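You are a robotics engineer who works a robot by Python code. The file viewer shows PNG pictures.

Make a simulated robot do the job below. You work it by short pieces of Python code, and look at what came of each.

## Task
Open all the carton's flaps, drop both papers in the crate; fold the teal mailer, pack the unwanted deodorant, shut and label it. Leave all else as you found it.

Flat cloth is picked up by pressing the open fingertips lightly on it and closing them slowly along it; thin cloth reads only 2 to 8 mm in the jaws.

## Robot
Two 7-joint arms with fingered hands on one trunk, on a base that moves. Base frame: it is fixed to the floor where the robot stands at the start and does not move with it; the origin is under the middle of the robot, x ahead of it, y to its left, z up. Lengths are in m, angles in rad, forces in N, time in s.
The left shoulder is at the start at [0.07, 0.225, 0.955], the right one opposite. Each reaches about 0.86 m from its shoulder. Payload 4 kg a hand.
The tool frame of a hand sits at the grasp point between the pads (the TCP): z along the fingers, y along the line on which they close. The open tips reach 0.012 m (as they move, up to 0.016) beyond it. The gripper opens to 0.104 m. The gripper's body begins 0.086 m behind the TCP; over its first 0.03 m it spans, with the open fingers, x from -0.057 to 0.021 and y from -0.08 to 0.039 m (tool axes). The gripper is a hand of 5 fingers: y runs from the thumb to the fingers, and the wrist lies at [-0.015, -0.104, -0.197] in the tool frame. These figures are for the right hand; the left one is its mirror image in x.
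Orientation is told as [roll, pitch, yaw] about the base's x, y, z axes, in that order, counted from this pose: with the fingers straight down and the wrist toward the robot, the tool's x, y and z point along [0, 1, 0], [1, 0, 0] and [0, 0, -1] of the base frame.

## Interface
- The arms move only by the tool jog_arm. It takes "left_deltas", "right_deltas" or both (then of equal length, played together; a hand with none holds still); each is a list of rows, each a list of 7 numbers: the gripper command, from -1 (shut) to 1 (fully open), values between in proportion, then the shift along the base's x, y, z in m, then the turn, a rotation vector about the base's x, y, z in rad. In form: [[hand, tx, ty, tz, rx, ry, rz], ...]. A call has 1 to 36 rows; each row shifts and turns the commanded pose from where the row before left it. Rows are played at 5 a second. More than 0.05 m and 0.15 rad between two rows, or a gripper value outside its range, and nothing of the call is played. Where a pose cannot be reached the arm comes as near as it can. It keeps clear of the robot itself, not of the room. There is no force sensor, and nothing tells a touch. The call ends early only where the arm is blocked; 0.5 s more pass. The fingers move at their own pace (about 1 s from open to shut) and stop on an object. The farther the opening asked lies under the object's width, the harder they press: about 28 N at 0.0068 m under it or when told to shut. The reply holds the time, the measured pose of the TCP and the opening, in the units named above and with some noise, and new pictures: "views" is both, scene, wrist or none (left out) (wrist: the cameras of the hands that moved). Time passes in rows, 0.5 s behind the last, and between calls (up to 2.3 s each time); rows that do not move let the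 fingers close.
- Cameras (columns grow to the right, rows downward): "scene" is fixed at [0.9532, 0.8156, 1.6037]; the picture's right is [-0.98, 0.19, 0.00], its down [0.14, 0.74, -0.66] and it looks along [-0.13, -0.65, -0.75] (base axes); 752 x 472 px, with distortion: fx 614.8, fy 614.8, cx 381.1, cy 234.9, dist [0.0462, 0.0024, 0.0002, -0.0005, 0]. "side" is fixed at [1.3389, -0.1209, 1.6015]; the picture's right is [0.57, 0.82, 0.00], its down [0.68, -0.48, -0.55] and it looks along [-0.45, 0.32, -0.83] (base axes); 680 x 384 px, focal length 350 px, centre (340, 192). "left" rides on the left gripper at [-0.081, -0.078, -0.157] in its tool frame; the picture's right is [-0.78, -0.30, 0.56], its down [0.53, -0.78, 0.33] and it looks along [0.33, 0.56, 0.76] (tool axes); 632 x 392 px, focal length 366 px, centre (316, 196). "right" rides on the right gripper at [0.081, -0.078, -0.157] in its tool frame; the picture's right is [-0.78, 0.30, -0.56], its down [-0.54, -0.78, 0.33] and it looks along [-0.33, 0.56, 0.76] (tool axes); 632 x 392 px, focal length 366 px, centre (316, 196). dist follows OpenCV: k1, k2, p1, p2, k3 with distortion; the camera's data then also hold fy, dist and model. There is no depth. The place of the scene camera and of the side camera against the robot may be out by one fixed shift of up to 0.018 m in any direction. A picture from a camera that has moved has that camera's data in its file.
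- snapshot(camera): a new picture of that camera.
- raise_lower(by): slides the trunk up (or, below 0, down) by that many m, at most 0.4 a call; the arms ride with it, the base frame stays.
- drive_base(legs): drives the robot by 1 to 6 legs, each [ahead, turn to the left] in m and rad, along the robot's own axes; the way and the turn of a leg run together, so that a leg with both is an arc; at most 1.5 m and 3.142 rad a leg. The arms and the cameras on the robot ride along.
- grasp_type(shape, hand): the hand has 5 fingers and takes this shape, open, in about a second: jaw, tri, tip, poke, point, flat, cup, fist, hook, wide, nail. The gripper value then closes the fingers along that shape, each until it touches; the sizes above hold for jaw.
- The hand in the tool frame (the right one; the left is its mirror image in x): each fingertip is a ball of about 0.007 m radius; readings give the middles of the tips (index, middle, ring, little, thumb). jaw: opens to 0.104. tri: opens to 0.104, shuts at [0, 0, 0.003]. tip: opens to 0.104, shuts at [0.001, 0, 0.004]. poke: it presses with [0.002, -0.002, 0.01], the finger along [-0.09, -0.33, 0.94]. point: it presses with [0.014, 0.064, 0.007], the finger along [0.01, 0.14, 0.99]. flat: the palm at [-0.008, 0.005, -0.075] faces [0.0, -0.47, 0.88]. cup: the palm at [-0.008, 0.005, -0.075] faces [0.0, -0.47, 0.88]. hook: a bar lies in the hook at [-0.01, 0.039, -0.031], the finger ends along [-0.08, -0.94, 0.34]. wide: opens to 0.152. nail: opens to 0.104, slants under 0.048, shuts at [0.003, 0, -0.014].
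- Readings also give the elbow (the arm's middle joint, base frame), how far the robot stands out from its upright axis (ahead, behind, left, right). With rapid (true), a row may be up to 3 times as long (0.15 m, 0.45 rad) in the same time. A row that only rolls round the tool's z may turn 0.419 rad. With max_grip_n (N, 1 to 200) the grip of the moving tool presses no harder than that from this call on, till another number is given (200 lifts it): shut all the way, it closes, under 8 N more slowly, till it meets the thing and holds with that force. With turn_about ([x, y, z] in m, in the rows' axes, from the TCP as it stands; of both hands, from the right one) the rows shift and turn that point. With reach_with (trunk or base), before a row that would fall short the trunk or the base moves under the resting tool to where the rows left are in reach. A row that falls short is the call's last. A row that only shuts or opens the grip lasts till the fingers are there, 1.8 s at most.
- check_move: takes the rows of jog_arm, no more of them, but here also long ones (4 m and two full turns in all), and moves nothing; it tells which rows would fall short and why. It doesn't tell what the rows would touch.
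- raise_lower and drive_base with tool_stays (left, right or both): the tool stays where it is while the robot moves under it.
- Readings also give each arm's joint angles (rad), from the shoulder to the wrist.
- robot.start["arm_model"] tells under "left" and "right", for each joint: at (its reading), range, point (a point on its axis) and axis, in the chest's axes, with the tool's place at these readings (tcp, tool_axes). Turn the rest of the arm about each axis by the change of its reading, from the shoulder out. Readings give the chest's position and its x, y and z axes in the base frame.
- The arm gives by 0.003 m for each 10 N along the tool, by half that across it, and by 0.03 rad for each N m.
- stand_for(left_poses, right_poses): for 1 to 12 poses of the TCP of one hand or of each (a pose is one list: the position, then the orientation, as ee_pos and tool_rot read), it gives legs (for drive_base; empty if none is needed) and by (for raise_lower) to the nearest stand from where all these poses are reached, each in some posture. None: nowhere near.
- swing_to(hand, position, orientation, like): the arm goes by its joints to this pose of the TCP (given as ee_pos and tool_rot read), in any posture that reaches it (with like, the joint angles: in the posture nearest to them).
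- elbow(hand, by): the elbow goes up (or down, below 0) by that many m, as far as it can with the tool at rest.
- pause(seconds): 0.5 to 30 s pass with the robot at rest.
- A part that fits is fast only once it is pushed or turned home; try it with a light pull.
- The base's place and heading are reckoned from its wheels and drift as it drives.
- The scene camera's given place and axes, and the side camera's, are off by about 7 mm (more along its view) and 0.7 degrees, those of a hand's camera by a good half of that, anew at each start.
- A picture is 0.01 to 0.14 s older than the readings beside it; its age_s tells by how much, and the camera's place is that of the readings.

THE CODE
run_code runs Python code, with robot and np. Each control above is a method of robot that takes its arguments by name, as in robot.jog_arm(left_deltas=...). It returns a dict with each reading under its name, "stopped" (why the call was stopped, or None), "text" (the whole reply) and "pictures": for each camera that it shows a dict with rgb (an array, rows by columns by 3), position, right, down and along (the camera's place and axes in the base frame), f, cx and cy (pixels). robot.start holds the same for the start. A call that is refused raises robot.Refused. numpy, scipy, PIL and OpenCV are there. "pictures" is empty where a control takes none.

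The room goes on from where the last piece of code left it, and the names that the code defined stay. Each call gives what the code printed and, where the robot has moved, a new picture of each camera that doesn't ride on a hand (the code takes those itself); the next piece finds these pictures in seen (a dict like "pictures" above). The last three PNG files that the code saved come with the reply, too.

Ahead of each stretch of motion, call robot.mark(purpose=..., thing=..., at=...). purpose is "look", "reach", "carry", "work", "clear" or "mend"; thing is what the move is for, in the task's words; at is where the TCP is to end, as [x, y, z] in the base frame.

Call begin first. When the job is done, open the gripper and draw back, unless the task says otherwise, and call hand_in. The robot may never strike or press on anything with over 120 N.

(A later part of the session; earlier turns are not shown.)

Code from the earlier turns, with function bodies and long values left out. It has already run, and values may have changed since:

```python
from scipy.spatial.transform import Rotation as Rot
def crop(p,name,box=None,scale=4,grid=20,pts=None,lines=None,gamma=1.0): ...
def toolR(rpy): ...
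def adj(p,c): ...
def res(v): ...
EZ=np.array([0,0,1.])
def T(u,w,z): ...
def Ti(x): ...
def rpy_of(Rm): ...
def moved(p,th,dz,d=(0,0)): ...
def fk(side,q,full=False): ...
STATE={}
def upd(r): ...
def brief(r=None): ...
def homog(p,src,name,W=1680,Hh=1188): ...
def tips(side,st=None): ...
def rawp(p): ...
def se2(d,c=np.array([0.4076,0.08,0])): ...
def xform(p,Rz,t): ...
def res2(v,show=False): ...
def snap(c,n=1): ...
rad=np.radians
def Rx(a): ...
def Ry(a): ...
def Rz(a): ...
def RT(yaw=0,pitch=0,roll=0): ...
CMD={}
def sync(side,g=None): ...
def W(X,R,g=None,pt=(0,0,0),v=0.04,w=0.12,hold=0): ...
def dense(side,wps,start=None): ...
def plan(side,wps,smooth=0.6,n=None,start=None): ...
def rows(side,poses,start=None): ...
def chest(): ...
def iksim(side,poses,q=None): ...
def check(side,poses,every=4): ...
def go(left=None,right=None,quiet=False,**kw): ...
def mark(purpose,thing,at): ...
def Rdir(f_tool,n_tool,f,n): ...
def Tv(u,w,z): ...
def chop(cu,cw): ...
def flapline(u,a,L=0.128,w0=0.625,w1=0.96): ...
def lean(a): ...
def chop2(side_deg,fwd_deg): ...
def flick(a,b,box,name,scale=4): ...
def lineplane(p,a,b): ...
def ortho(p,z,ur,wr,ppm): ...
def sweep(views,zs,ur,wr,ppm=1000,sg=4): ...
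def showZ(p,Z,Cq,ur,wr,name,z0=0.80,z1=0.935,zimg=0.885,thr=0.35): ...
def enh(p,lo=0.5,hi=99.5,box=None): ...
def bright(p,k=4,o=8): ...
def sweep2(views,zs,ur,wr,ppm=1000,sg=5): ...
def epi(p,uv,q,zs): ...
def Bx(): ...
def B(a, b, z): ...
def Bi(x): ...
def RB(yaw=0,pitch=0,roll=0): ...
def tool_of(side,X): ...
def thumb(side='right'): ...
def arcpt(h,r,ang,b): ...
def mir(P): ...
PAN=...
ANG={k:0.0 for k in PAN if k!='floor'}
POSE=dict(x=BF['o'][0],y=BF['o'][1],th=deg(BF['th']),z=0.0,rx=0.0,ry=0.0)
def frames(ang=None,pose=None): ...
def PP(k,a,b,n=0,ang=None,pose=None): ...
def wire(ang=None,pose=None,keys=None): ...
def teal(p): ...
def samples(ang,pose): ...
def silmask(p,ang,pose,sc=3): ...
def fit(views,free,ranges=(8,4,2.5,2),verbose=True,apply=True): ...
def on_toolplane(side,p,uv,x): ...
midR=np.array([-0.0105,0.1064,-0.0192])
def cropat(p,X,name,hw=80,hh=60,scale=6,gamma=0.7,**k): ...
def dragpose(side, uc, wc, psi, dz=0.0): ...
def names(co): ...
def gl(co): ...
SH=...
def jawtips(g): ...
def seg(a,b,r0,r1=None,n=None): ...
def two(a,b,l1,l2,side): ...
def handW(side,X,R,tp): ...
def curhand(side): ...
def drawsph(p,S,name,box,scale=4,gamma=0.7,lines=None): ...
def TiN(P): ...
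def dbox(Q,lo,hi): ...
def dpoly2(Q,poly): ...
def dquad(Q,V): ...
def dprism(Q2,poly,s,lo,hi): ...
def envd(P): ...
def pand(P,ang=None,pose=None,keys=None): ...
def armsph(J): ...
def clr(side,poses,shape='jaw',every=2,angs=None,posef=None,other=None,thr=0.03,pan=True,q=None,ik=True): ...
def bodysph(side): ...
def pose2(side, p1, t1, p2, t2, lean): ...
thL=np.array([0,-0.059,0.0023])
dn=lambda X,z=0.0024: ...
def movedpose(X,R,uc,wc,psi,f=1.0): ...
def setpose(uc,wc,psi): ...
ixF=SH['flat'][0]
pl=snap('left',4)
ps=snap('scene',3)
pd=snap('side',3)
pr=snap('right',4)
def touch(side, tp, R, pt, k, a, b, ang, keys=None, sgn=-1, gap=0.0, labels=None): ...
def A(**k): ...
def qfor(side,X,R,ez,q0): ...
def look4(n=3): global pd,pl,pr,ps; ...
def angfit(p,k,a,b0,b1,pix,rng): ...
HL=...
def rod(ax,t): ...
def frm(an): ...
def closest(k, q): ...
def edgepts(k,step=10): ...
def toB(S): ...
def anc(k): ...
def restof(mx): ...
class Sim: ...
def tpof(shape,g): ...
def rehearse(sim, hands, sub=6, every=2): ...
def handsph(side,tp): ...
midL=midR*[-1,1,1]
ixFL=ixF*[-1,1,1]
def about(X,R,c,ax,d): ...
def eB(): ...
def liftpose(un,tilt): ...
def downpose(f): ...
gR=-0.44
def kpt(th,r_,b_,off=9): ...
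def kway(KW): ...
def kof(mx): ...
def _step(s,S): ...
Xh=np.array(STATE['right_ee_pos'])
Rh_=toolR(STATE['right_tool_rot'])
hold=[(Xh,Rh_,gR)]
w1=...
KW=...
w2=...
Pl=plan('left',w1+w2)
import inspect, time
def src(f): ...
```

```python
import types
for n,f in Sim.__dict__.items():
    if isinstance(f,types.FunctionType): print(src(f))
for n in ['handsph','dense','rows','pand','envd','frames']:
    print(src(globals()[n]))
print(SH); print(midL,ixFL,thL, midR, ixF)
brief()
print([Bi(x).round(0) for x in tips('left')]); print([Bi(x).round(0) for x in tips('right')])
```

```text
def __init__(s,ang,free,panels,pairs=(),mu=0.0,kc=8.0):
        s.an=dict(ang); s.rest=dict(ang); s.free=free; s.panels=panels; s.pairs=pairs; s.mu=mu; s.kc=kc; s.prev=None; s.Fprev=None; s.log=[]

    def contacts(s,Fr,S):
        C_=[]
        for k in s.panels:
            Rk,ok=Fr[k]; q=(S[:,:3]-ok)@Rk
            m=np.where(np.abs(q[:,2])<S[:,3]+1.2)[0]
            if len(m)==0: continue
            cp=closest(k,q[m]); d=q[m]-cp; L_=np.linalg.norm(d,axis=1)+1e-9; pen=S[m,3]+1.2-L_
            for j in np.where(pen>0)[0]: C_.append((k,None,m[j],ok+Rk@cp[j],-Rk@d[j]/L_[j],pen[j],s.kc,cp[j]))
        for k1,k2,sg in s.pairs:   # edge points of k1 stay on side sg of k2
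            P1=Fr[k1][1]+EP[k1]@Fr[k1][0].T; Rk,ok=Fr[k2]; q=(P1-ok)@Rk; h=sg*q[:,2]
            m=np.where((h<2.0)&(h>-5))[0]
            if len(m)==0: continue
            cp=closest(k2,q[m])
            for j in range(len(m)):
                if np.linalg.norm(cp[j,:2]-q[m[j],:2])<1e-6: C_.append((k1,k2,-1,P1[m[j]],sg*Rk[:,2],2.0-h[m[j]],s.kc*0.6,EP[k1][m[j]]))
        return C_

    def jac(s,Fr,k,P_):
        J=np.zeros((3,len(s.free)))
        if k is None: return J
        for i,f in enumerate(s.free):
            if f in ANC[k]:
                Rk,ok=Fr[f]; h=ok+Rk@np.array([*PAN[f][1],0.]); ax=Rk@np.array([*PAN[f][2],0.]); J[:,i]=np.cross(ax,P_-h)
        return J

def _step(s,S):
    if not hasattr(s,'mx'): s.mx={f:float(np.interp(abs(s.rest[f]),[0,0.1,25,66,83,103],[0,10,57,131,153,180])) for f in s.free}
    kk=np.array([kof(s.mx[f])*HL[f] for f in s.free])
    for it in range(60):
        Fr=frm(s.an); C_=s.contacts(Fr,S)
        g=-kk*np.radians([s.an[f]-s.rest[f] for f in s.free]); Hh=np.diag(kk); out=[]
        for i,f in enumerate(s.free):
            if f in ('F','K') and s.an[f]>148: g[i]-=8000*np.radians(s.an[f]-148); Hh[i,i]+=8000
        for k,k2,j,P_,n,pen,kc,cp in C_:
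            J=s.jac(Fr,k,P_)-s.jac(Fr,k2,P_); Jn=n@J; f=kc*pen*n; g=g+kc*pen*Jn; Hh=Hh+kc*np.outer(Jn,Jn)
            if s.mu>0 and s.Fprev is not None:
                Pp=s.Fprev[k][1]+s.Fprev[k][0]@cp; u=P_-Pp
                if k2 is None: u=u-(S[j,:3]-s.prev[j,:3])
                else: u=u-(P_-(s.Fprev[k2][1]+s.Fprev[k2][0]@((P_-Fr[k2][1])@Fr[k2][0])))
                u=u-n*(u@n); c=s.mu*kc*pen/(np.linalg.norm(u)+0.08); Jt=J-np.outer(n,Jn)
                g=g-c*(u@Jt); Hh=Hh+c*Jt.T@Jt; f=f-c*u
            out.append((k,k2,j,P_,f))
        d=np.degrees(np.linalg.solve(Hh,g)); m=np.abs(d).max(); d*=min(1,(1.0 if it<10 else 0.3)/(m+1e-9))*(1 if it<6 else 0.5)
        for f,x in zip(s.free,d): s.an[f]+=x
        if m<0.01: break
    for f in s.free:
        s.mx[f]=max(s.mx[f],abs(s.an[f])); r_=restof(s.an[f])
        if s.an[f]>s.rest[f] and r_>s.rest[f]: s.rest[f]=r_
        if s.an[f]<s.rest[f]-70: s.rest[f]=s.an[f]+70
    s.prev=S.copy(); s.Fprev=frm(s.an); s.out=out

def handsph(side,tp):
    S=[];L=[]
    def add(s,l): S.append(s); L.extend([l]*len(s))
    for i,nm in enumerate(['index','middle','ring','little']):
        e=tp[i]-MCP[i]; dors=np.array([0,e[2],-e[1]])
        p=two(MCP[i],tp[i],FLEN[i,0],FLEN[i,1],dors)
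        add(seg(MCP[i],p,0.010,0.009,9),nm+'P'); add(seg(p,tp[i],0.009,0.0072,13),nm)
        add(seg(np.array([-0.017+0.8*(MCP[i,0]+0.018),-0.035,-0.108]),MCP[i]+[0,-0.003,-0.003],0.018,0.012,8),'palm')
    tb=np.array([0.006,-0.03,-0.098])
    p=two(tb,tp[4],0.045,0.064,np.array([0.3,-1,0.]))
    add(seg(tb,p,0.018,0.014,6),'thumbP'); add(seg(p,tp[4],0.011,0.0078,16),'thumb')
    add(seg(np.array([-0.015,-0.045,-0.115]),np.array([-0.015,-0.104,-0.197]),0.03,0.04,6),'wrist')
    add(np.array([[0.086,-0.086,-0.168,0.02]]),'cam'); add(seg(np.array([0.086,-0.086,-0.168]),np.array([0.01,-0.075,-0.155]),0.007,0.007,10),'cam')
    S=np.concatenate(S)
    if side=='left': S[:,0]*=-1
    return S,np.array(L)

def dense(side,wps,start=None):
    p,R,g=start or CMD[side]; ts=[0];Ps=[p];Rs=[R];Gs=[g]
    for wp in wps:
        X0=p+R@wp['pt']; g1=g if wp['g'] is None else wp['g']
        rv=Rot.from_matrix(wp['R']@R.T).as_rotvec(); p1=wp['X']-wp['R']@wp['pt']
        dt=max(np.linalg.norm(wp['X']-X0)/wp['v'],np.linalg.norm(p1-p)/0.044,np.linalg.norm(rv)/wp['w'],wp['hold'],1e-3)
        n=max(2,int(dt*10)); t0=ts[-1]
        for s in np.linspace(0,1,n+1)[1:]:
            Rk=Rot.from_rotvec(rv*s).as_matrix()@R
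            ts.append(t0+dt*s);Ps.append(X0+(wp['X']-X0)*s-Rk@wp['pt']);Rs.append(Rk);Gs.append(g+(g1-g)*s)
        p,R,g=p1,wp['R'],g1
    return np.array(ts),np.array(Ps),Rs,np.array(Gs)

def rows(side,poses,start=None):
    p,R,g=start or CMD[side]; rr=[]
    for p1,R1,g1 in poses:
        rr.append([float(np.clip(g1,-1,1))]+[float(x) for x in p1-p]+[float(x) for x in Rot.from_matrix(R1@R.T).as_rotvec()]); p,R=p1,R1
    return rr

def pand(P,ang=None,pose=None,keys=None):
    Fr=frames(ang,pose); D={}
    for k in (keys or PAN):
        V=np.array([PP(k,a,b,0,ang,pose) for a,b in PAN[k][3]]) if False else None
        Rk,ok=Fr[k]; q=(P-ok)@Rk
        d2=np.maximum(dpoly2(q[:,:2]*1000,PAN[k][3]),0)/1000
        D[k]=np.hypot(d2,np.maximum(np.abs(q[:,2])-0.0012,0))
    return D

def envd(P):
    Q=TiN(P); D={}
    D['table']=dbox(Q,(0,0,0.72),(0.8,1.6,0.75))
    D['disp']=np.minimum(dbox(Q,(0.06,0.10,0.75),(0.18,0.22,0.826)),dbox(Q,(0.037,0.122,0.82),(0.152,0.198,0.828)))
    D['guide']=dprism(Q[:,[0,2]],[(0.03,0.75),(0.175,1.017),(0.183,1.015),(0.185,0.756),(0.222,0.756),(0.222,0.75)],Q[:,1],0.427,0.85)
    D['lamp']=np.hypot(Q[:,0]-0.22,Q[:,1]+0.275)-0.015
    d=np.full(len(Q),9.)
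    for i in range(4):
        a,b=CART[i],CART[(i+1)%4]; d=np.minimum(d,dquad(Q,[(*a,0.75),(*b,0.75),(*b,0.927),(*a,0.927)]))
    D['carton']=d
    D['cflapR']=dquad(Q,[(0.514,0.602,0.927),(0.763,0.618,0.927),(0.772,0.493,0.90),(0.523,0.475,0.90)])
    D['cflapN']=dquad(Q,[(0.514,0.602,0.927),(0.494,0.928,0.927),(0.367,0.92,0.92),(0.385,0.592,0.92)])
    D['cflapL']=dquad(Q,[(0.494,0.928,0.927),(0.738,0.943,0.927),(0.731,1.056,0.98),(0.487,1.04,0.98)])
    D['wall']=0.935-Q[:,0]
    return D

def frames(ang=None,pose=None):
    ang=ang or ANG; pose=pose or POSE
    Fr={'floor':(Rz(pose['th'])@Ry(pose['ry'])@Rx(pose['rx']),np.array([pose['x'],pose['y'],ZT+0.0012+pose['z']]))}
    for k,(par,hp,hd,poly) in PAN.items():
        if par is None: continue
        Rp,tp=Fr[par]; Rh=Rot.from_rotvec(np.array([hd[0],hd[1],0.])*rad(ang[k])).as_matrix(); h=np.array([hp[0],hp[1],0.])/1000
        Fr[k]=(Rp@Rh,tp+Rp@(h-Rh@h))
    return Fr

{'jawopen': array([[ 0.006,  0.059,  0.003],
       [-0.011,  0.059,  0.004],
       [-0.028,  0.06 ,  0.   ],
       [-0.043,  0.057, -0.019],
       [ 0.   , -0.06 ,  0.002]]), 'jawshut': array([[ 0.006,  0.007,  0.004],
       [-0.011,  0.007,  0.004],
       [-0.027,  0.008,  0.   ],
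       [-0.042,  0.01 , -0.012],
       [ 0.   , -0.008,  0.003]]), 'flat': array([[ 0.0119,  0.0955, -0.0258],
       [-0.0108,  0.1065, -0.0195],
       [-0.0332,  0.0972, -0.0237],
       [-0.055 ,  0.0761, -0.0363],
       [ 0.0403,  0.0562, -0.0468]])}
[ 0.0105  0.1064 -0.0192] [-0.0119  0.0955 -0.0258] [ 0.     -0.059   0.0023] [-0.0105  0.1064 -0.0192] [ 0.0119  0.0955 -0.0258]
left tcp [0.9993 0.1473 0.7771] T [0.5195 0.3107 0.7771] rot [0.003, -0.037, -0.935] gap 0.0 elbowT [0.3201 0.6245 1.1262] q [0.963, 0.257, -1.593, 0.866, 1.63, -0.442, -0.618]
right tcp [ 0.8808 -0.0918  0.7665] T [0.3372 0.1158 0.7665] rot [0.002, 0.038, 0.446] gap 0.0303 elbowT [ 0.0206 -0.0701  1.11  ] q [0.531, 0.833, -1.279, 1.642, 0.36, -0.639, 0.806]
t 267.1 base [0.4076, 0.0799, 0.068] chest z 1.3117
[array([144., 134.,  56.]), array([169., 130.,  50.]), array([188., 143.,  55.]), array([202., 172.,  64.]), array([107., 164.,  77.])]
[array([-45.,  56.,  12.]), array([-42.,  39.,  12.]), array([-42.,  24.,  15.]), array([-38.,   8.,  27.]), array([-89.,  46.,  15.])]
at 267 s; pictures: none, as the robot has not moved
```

```python
Xm=np.array(STATE['left_ee_pos']); Rm=toolR(STATE['left_tool_rot'])
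print('meas tip',Bi(Xm+Rm@midL),'cmd tip',Bi(CMD['left'][0]+CMD['left'][1]@midL))
print('hold',Bi(hold[0][0]),'cmd R',Bi(CMD['right'][0]))
fl_=np.array(STATE['left_fingertips']); print(fl_)
KW=[(24,96,88,-74,-5,0,15),(44,90,90,-84,-4,0,12),(68,85,92,-98,-6,0,10),(92,81,94,-108,-8,0,9),(118,78,95,-112,-8,0,9),(140,74,95,-110,-6,0,9),(155,72,95,-108,-4,0,9)]
st=(Xm+ (B(0,3,0)-B(0,0,0)),Rm,1.0)
w1=[W(B(180,134,26),RB(-76,-3),pt=midL,v=0.02),W(B(192,122,9.5),RB(-76,-4),pt=midL,v=0.02),W(B(196,86,8.8),RB(-74,-5),pt=midL,v=0.015)]
w2=[W(kpt(th,r,b,off),RB(y,p_,ro),pt=ixFL,v=0.022) for th,r,b,y,p_,ro,off in KW]
P1=plan('left',w1+w2,start=st)
sim=Sim(A(),['K','lid','DL','KL'],['K','lid','DL','KL','tuck'],mu=0.3)
sim.rest.update(K=1,lid=0,DL=29)
res=rehearse(sim,[('left',[st]+P1,'flat'),('right',hold,'jaw')],every=1)
clr('left',P1,'flat',every=2,pan=False)
```

```text
meas tip [168.9502 128.4747  50.2542] cmd tip [165.8775 126.1974  50.3032]
hold [-66.1846  48.6619  16.5   ] cmd R [-70.5721  48.6024   4.6397]
[[-0.0118  0.0954 -0.0253]
 [ 0.0112  0.1049 -0.019 ]
 [ 0.0325  0.0972 -0.0242]
 [ 0.0535  0.0738 -0.0336]
 [-0.0398  0.0571 -0.0478]]
0 K 11 lid 3 DL 59 KL 0 | F [ 0 -3  2] DL/Lmiddle 4
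1 K 9 lid 3 DL 59 KL 0 | F [-1 -4  1] DL/Lmiddle 4
2 K 7 lid 2 DL 52 KL 0 | F [ 0 -3  1] DL/Lmiddle 3
3 K 4 lid 0 DL 45 KL 0 | F [ 1 -3  1] DL/Lindex 2, DL/Lmiddle 1
4 K 7 lid 1 DL 37 KL 0 | F [ 0 -2  1] DL/Lindex 2
5 K 11 lid 3 DL 34 KL 0 | F [ 0 -3  2] DL/Lindex 3
6 K 16 lid 3 DL 34 KL 0 | F [-1 -3  2] DL/Lindex 4
7 K 25 lid 3 DL 33 KL 0 | F [-1 -3  3] lid/Lindex 1, DL/Lindex 4
8 K 37 lid 3 DL 31 KL 0 | F [-1 -2  3] lid/Lindex 0, DL/Lindex 3
9 K 47 lid 3 DL 27 KL 0 | F [-1 -1  3] lid/Lindex 2, DL/Lindex 2, DL/Lthumb 1
10 K 57 lid 3 DL 20 KL 0 | F [-2 -1  3] lid/Lindex 2, DL/Lindex 2, DL/Lthumb 2
11 K 68 lid 2 DL 12 KL 0 | F [-3  0  4] lid/Lindex 3, DL/Lindex 3, DL/Lthumb 3
12 K 81 lid -0 DL 2 KL 0 | F [-4  0  4] lid/Lindex 9, DL/Lthumb 4
13 K 95 lid -1 DL -7 KL 0 | F [-6 -1  3] lid/Lindex 10, DL/Lthumb 5
14 K 110 lid -2 DL -14 KL 0 | F [-7 -2  2] lid/Lindex 12, DL/Lthumb 6
15 K 126 lid -3 DL -20 KL 0 | F [-8 -2 -1] lid/Lindex 14, DL/Lthumb 7
16 K 141 lid -13 DL -23 KL 0 | F [-15  -5  -2] lid/Lindex 20, DL/Lthumb 8, tuck/Rwrist 1
17 K 152 lid -27 DL -21 KL 0 | F [-30  -5  -8] lid/Lindex 37, DL/Lthumb 8, tuck/Rwrist 3
18 K 154 lid -29 DL -20 KL 0 | F [-30  -5 -13] lid/Lindex 44, lid/RringP 2, lid/Rring 2, lid/RlittleP 1, lid/Rlittle 1, DL/Lthumb 7, tuck/Rwrist 2
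rest {'K': 84, 'lid': 0, 'DL': 29, 'KL': 0}
0 [0.52  0.314 0.775] q [ 0.95  0.26 -1.58  0.85  1.65 -0.45 -0.66] | 
2 [0.535 0.313 0.747] q [ 0.88  0.12 -1.39  0.53  1.84 -0.52 -1.08] | cflapR/arm 22
4 [0.546 0.291 0.732] q [ 0.89 -0.09 -1.22  0.15  1.97 -0.56 -1.42] IKERR 0.009 | table/middle 2
6 [0.546 0.268 0.741] q [ 0.9  -0.13 -1.24  0.15  1.95 -0.55 -1.37] IKERR 0.010 | 
8 [0.54  0.268 0.773] q [ 0.97 -0.15 -1.21  0.07  1.95 -0.74 -1.52] IKERR 0.004 | 
10 [0.53  0.265 0.789] q [ 0.97 -0.06 -1.23  0.26  1.93 -0.86 -1.57] IKERR 0.010 | 
12 [0.506 0.258 0.791] q [ 0.97 -0.07 -1.21  0.26  1.93 -0.98 -1.71] IKERR 0.012 | 
14 [0.473 0.255 0.779] q [ 0.95 -0.15 -1.21  0.15  1.93 -1.01 -1.8 ] | 
16 [0.447 0.257 0.759] q [ 0.86  0.02 -1.32  0.55  1.82 -0.84 -1.49] | 
17 [0.445 0.257 0.757] q [ 0.86  0.03 -1.33  0.57  1.82 -0.83 -1.48] |
at 267 s; pictures: none, as the robot has not moved
```

```python
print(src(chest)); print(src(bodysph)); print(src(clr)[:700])
print(STATE['chest position'],STATE['stands out'])
import contextlib
@contextlib.contextmanager
def trunk(dz):
    old=list(STATE['chest position']); STATE['chest position']=[old[0],old[1],old[2]+dz]
    try: yield
    finally: STATE['chest position']=old
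for dz in (-0.05,-0.08):
    with trunk(dz):
        print(dz); 
        o=iksim('left',[st]*2); print(Ti(o[-1][1][3]),Ti(o[-1][1][0]),Ti(o[-1][1][1]))
        clr('left',[st]+P1,'flat',every=2,pan=False,thr=0.06)
        clr('right',hold,'jaw',every=1,pan=False,thr=0.06)
```

```text
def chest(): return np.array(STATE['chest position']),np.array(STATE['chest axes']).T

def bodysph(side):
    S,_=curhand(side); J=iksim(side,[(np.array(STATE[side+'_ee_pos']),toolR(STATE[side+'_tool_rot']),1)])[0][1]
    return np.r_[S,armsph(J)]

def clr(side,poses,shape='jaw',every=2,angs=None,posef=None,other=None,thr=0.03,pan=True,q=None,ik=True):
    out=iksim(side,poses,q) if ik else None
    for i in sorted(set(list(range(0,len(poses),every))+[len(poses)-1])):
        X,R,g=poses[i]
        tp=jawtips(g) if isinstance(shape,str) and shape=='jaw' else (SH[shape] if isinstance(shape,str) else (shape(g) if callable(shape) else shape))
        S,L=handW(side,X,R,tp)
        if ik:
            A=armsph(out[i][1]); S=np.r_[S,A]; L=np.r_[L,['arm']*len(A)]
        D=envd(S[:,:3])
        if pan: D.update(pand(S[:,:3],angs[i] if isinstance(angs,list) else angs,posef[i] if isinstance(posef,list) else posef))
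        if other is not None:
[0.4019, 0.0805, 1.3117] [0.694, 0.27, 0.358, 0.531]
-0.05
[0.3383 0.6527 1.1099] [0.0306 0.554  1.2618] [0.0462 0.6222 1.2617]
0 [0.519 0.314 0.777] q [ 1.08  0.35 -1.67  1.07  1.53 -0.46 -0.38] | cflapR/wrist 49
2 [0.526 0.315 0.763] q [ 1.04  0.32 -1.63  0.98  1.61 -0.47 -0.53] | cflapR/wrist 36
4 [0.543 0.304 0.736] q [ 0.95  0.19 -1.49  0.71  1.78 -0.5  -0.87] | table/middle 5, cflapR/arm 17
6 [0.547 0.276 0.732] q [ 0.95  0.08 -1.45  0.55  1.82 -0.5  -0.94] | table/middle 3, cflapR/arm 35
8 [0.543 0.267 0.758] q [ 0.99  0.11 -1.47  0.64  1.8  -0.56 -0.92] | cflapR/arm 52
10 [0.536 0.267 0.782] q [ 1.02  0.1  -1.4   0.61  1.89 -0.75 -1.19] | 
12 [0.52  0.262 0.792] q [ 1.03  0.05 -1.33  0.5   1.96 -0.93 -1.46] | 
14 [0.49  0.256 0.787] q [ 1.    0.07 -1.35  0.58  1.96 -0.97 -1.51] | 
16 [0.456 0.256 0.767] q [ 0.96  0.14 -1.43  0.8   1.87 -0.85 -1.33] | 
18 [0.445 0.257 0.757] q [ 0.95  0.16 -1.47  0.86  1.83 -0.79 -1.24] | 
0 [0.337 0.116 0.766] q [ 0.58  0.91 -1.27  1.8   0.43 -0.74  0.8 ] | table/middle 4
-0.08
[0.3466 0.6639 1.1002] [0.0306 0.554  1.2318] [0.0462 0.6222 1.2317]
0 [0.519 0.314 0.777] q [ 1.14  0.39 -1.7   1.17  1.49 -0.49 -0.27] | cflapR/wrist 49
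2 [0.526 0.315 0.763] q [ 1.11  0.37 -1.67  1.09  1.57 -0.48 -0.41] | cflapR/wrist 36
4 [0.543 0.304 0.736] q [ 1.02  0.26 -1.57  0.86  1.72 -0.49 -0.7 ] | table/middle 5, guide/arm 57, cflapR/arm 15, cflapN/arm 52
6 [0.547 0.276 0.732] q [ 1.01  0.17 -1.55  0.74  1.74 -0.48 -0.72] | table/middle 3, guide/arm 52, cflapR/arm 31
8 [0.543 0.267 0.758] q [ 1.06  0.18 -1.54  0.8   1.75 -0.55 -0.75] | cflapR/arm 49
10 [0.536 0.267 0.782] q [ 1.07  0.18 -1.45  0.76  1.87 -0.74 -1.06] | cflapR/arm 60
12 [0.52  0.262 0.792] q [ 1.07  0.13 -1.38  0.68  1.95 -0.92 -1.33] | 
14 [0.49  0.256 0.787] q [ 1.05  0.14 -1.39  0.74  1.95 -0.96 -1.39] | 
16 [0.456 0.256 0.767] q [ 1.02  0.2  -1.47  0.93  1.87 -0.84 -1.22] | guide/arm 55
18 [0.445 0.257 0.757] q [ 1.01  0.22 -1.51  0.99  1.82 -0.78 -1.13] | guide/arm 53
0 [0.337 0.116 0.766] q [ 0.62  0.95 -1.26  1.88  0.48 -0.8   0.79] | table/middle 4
at 267 s; pictures: none, as the robot has not moved
```

```python
before={k:STATE[k] for k in ['left_ee_pos','right_ee_pos','left_tool_rot','right_tool_rot','right_fingertips','left_fingertips']}
mark('work','back wall of the teal mailer',STATE['left_ee_pos'])
r=upd(robot.raise_lower(by=-0.07,tool_stays='both')); print(r['text'][:500])
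brief()
for s in ('left','right'):
    print(s,(np.array(STATE[s+'_ee_pos'])-before[s+'_ee_pos'])*1e3,np.array(STATE[s+'_tool_rot'])-before[s+'_tool_rot'])
    print((np.array(STATE[s+'_fingertips'])-before[s+'_fingertips'])*1e3)
look4()
fit([ps,pd,pr,pl],['x','y','th','K','lid','DL'])
crop(pl,'c.png',None,1.6,0,lines=wire())
```

```text
time_s: 269.0
left_ee_pos: [0.9984, 0.1459, 0.778]
left_tool_rot: [0.003, -0.032, -0.935]
left_finger_gap: 0.0
left_shape: flat
left_fingertips: [[-0.0118, 0.0954, -0.0253], [0.0098, 0.1074, -0.0195], [0.0325, 0.0972, -0.0242], [0.0535, 0.0738, -0.0336], [-0.0398, 0.0571, -0.0478]]
left_joint angles: [1.124, 0.368, -1.696, 1.133, 1.492, -0.48, -0.3]
left_elbow: [0.733, 0.4269, 1.1043]
right_ee_pos: [0.88, -0.0915, 0.7661]
right_tool_rot: [0.006, 0.037, 0.448]
right_finger_gap: 0.0295
right_shape
left tcp [0.9984 0.1459 0.778 ] T [0.5182 0.3096 0.778 ] rot [0.003, -0.032, -0.935] gap 0.0 elbowT [0.3447 0.655  1.1043] q [1.124, 0.368, -1.696, 1.133, 1.492, -0.48, -0.3]
right tcp [ 0.88   -0.0915  0.7661] T [0.3366 0.1163 0.7661] rot [0.006, 0.037, 0.448] gap 0.0295 elbowT [ 0.0154 -0.0969  1.0736] q [0.618, 0.939, -1.276, 1.854, 0.459, -0.773, 0.805]
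t 269.0 base [0.4076, 0.0799, 0.068] chest z 1.2416
left [-0.9 -1.4  0.9] [0.    0.005 0.   ]
[[ 0.   0.   0. ]
 [-1.4  2.5 -0.5]
 [ 0.   0.   0. ]
 [ 0.   0.   0. ]
 [ 0.   0.   0. ]]
right [-0.8  0.3 -0.4] [ 0.004 -0.001  0.002]
[[ 0.1  1.3  0.4]
 [ 1.9 -2.6 -0.5]
 [ 0.   0.   0. ]
 [ 0.   0.   0. ]
 [ 0.   0.   0. ]]
n {'F': 65, 'FL': 50, 'FR': 44, 'KR': 35, 'R1': 12, 'L3': 61, 'R3': 68, 'lid': 25, 'DL': 44, 'DR': 71, 'tuck': 126, 'KL': 28, 'L1': 15, 'floor': 20} med res 0.3
{'x': 0.9596, 'y': -0.1134, 'th': 20.8, 'K': 11.0, 'lid': 2.5, 'DL': 68.5} centre T [0.4065 0.0724 0.    ]
at 269 s; pictures: scene, side, c.png
```

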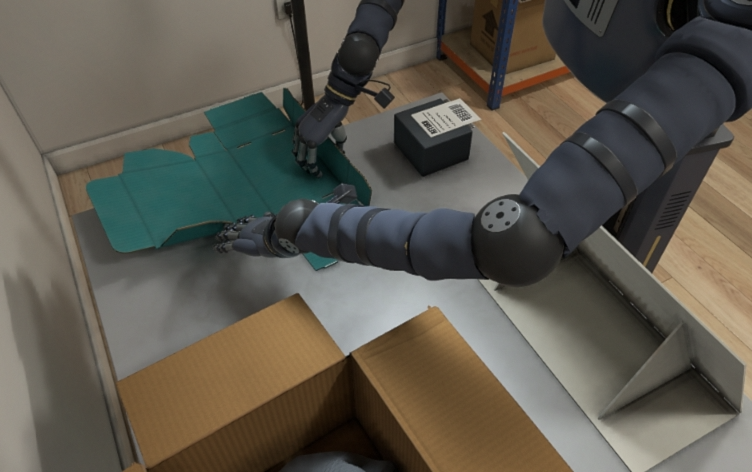

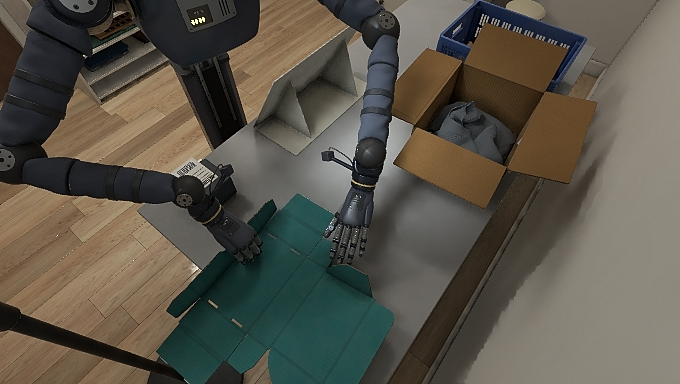

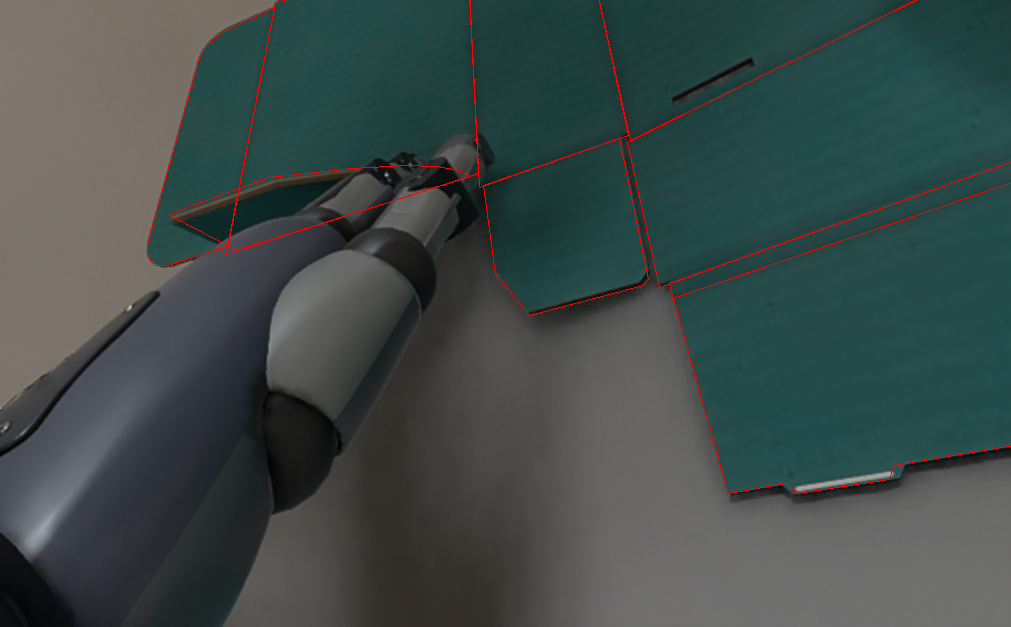

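```python
c_,A_=chest()
for q,cz,m in (([0.531,0.833,-1.279,1.642,0.36,-0.639,0.806],1.3117,before['right_ee_pos']),(STATE['right_joint angles'],STATE['chest position'][2],STATE['right_ee_pos'])):
    t,Rt,_,_=fk('right',np.array(q),True); p=np.array([c_[0],c_[1],cz])+A_@t; print(Bi(p),Bi(m),Bi(CMD['right'][0]))
print(STATE['text'])
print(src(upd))
```

```text
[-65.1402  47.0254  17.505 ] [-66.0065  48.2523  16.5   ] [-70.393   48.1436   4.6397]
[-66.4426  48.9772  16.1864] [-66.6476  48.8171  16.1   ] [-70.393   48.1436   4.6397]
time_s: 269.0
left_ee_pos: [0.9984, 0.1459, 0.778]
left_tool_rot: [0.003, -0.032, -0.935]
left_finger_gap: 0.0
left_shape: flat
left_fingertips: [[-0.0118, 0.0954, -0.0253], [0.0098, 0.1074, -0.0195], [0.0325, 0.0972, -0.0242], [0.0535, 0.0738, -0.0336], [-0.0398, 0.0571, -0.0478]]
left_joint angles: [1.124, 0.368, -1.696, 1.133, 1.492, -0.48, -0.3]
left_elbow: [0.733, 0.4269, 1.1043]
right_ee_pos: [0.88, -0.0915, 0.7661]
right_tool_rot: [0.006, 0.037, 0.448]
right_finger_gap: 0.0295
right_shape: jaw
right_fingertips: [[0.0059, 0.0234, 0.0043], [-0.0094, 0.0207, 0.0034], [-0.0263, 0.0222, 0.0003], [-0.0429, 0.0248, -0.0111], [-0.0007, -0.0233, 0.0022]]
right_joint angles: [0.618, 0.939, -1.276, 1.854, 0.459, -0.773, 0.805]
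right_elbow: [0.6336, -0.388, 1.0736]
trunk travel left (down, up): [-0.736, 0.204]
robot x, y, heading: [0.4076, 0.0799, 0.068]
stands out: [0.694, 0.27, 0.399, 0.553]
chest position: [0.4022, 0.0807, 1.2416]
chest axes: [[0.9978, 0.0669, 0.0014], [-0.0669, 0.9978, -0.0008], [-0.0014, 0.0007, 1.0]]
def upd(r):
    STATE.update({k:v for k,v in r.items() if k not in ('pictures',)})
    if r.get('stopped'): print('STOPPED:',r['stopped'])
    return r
at 269 s; pictures: none, as the robot has not moved
```

```python
w1=[W(B(182,134,26),RB(-76,-3),pt=midL,v=0.02),W(B(194,122,9.8),RB(-76,-4),pt=midL,v=0.02),W(B(196,86,9.0),RB(-74,-5),pt=midL,v=0.014)]
P1=plan('left',w1)
XR=CMD['right'][0]-0.003*EZ
PR=plan('right',[W(XR,CMD['right'][1],v=0.003)],smooth=0)
mark('work','back wall of the teal mailer',P1[-1][0])
r=go(left=P1,right=PR)
look4()
ANG.update(K=14,DL=34,lid=3)
fit([ps,pd,pr,pl],['x','y','th','K','lid','DL'])
print([Bi(x).round(0) for x in tips('left')])
crop(pl,'c.png',None,1.6,0,lines=wire())
crop(ps,'a.png',(60,60,420,300),3,0,lines=wire(),gamma=0.7)
```

```text
left at T [0.5513 0.2683 0.7291] err mm [ 0.7  2.  -1.5] rot err [-0.004 -0.001  0.004] gap 0.0 elbow [0.317 0.569 1.06 ] q [0.974, 0.096, -1.456, 0.607, 1.768, -0.508, -0.859]
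right at T [0.3358 0.1159 0.7637] err mm [ 2.7  1.4 12.1] rot err [ 0.017 -0.027 -0.008] gap 0.0308 elbow [ 0.015 -0.094  1.075] q [0.614, 0.935, -1.276, 1.85, 0.452, -0.775, 0.806]
t 271.1 chest z 1.2416
n {'F': 60, 'K': 1, 'FL': 51, 'FR': 41, 'KR': 35, 'L1': 5, 'R1': 12, 'R3': 77, 'lid': 8, 'DL': 14, 'DR': 61, 'tuck': 105, 'KL': 25, 'L3': 43, 'floor': 14} med res 0.32
{'x': 0.9502, 'y': -0.123, 'th': 14.3, 'K': 4.9, 'lid': 2.6, 'DL': 31.7} centre T [0.3947 0.066  0.    ]
[array([173., 119.,  13.]), array([199., 116.,  12.]), array([215., 134.,  12.]), array([225., 164.,  19.]), array([132., 145.,  32.])]
at 271 s; pictures: scene, side, c.png, a.png
```

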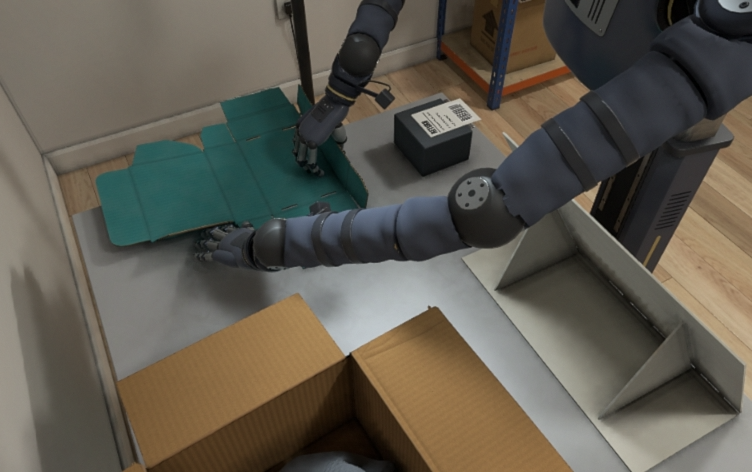

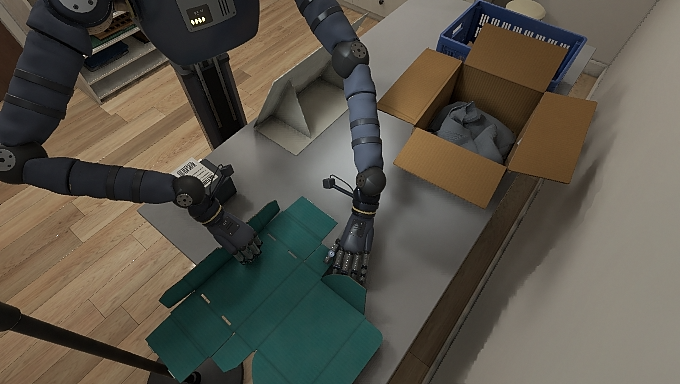

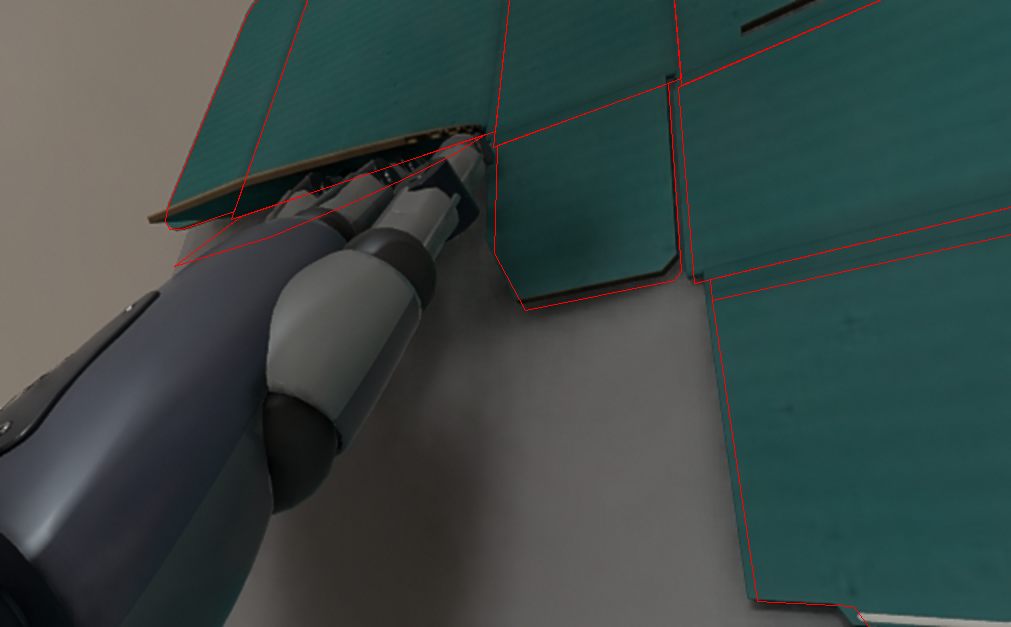

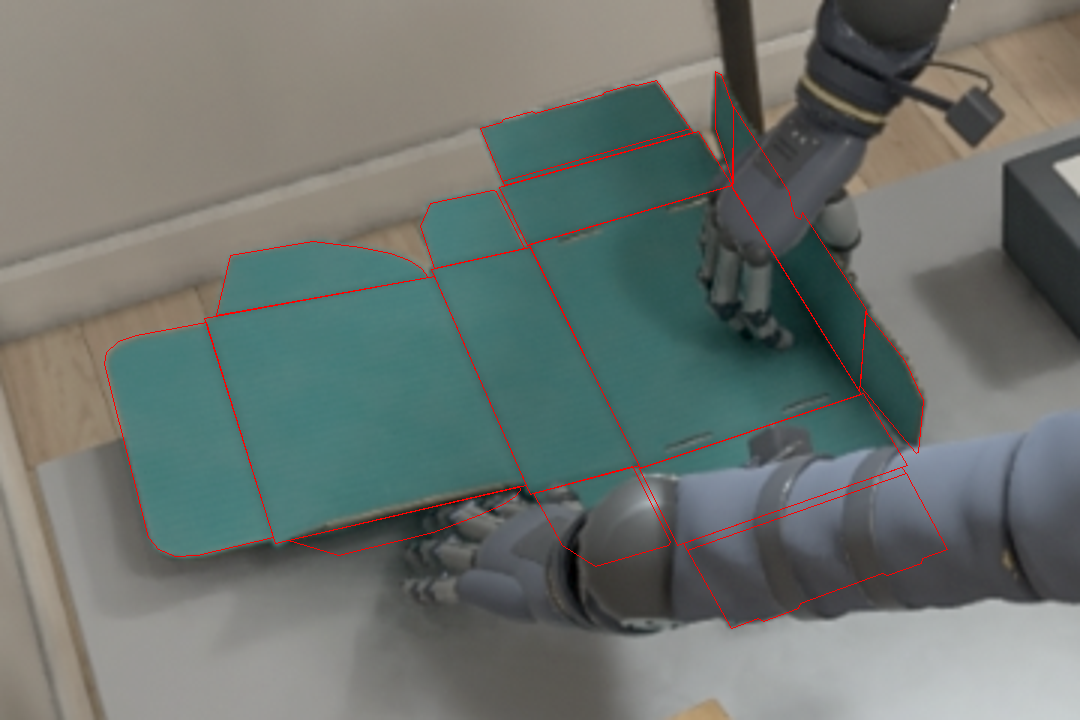

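```python
ANG.update(DL=58)
fit([ps,pd,pr,pl],['x','y','th','K','lid','DL'])
fit([ps,pd,pr,pl],['x','y','th','K','lid','DL','F'])
print([Bi(x).round(0) for x in tips('left')]); print([Bi(x).round(0) for x in tips('right')])
print(np.array(STATE['left_fingertips'])); print(np.array(STATE['right_fingertips']))
crop(pl,'c.png',(70,50,350,200),4,0,lines=wire(),gamma=0.6)
crop(ps,'a.png',(130,190,290,290),7,0,gamma=0.6)
crop(pd,'b.png',(300,220,400,330),8,0,gamma=0.6)
```

```text
n {'F': 60, 'K': 3, 'FL': 51, 'FR': 41, 'KR': 35, 'L1': 5, 'R1': 11, 'R3': 77, 'lid': 19, 'DL': 48, 'DR': 61, 'tuck': 94, 'KL': 29, 'L3': 42, 'floor': 14} med res 0.32
{'x': 0.9502, 'y': -0.1231, 'th': 14.3, 'K': 7.7, 'lid': -1.7, 'DL': 53.5} centre T [0.3947 0.0658 0.    ]
n {'F': 60, 'K': 3, 'FL': 51, 'FR': 41, 'KR': 35, 'L1': 5, 'R1': 12, 'R3': 77, 'lid': 19, 'DL': 48, 'DR': 62, 'tuck': 94, 'KL': 30, 'L3': 42, 'floor': 14} med res 0.32
{'x': 0.9502, 'y': -0.1231, 'th': 14.3, 'K': 7.7, 'lid': -1.8, 'DL': 53.6, 'F': 83.5} centre T [0.3947 0.0658 0.    ]
[array([173., 119.,  13.]), array([199., 116.,  12.]), array([215., 134.,  12.]), array([225., 165.,  19.]), array([132., 145.,  32.])]
[array([-44.,  57.,  10.]), array([-40.,  41.,  10.]), array([-34.,  26.,  12.]), array([-28.,  10.,  24.]), array([-84.,  42.,  12.])]
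[[-0.0118  0.0954 -0.0253]
 [ 0.0111  0.1079 -0.0229]
 [ 0.0325  0.0972 -0.0242]
 [ 0.0535  0.0738 -0.0336]
 [-0.0398  0.0571 -0.0478]]
[[ 0.0061  0.0186  0.0027]
 [-0.0104  0.0199  0.0028]
 [-0.0263  0.0222  0.0003]
 [-0.0429  0.0248 -0.0111]
 [-0.0007 -0.0233  0.0022]]
at 271 s; pictures: c.png, a.png, b.png
```

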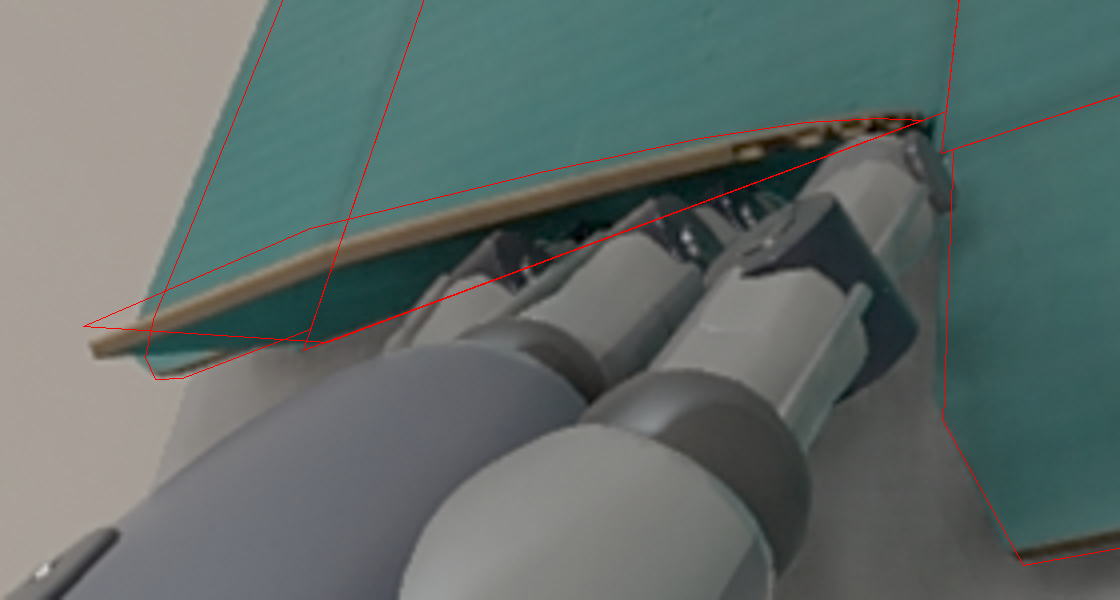

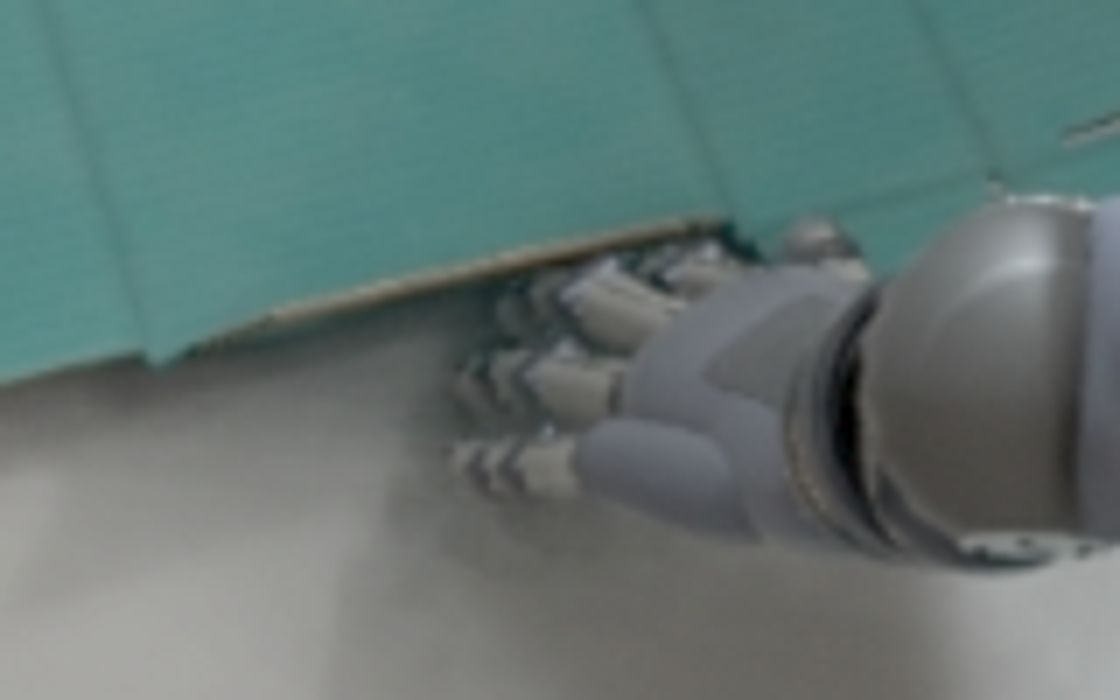

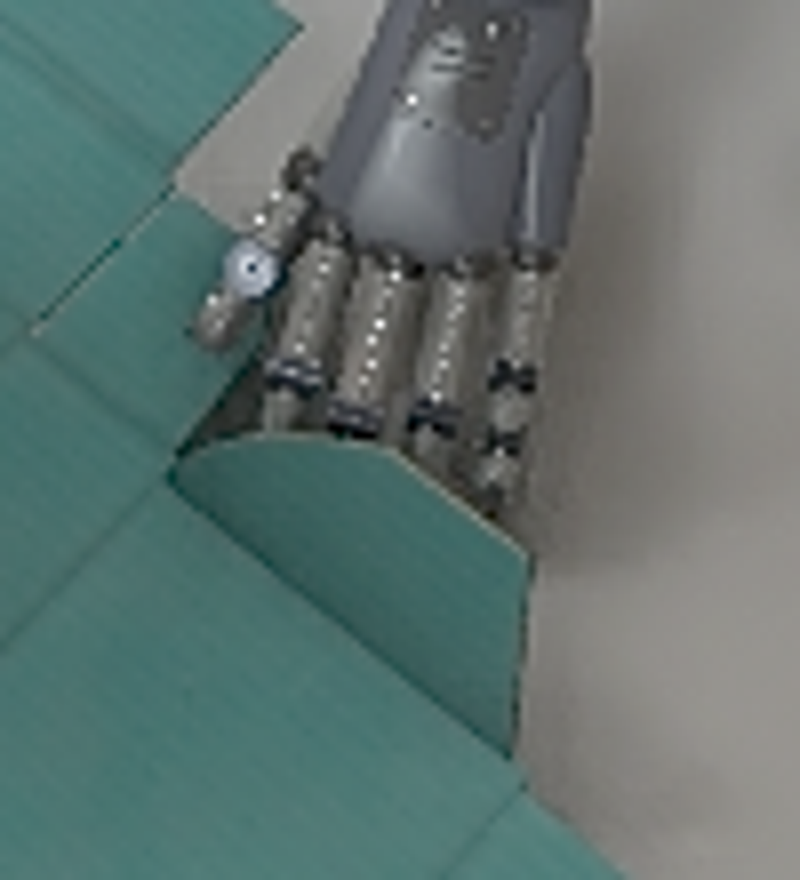

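```python
ANG['DL']=52
Xm=np.array(STATE['left_ee_pos']); Rm=toolR(STATE['left_tool_rot'])
print('cmd tip',Bi(CMD['left'][0]+CMD['left'][1]@midL),'meas nominal',Bi(Xm+Rm@midL))
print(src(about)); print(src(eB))
hold=[(np.array(STATE['right_ee_pos']),toolR(STATE['right_tool_rot']),gR)]
ea=(B(1000,0,0)-B(0,0,0)); eb=(B(0,1000,0)-B(0,0,0))
def rotK(X,R,d):
    Rr=Rot.from_rotvec(-eb*rad(d)).as_matrix(); c=B(74,0,1.2); return c+Rr@(X-c),Rr@R
X0,R0_=CMD['left'][0],CMD['left'][1]
wl=[W(*rotK(X0,R0_,d),v=0.02) for d in (8,16,24,34)]
wd=[W(*rotK(X0,R0_,14),v=0.03),W(B(194,110,12),RB(-72,-5,0),pt=midL,v=0.03),W(B(190,84,12),RB(-74,-5,0),pt=midL,v=0.02)]
w2=[W(kpt(th,r,b,off),RB(y,p_,ro),pt=ixFL,v=0.022) for th,r,b,y,p_,ro,off in KW]
P1=plan('left',wl+wd+w2)
sim=Sim(A(K=9,lid=1),['K','lid','DL','KL'],['K','lid','DL','KL','tuck'],mu=0.3)
sim.rest.update(K=1,lid=0,DL=44)
res=rehearse(sim,[('left',[(Xm+eb*0.001,Rm,1.0)]+P1,'flat'),('right',hold,'jaw')],every=1)
clr('left',P1,'flat',every=2,pan=False)
```

```text
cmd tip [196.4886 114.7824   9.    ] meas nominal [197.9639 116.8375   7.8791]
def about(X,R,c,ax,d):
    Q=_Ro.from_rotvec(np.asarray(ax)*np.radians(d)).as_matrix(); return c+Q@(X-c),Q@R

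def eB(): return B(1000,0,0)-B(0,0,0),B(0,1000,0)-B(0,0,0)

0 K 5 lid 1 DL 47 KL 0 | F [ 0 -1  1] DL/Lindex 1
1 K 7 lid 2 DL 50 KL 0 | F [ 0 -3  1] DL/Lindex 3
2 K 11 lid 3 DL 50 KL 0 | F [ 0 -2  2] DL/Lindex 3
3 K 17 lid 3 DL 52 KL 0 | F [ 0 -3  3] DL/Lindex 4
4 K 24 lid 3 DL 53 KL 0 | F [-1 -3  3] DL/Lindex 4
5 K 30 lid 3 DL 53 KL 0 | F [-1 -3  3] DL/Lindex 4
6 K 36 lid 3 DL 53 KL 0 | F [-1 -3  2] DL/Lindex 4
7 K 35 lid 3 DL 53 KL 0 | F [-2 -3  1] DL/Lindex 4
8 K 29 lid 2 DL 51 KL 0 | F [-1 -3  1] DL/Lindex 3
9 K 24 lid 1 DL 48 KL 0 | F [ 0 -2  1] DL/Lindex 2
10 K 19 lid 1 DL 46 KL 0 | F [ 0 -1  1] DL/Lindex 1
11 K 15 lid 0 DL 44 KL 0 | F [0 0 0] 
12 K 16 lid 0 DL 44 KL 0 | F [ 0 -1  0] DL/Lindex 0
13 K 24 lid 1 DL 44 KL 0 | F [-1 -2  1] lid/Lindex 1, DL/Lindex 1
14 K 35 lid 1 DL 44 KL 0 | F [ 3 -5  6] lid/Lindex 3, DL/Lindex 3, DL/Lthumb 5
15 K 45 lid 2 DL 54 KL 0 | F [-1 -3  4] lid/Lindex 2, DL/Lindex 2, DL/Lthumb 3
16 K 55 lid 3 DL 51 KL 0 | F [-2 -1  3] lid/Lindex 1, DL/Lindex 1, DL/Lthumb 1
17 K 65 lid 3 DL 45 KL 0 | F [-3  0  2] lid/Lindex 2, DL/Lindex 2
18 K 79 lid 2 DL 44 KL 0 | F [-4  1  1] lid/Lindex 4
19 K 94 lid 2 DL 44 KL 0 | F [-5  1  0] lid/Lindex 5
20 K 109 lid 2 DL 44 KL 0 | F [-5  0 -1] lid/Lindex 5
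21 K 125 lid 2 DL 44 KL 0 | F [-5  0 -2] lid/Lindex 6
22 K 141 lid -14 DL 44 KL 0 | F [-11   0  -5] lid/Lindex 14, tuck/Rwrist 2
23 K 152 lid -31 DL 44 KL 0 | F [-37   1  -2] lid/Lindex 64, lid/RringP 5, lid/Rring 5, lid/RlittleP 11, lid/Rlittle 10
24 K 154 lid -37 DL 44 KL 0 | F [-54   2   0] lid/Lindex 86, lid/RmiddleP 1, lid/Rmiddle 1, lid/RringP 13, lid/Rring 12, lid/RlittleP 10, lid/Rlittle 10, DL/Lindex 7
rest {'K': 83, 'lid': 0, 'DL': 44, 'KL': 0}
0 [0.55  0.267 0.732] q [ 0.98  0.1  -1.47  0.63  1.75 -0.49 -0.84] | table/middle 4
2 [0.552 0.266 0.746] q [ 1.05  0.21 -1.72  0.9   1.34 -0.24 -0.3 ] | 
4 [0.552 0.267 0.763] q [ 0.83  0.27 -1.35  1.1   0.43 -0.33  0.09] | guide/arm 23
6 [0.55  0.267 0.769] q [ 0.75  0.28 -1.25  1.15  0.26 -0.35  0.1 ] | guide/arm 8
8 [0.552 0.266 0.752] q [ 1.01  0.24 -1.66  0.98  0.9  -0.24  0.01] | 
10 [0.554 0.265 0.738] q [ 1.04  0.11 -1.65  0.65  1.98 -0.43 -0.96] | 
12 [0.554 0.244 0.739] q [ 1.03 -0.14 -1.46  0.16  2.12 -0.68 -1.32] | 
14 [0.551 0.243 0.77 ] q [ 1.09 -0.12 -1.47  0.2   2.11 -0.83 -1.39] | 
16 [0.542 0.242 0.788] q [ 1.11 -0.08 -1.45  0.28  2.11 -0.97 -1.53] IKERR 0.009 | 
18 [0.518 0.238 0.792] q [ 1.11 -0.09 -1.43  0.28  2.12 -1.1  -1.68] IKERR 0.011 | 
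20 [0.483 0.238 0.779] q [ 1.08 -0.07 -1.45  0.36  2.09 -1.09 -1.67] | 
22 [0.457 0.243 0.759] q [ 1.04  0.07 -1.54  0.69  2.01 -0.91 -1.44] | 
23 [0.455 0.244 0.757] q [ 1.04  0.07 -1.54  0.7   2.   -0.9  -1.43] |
at 271 s; pictures: none, as the robot has not moved
```

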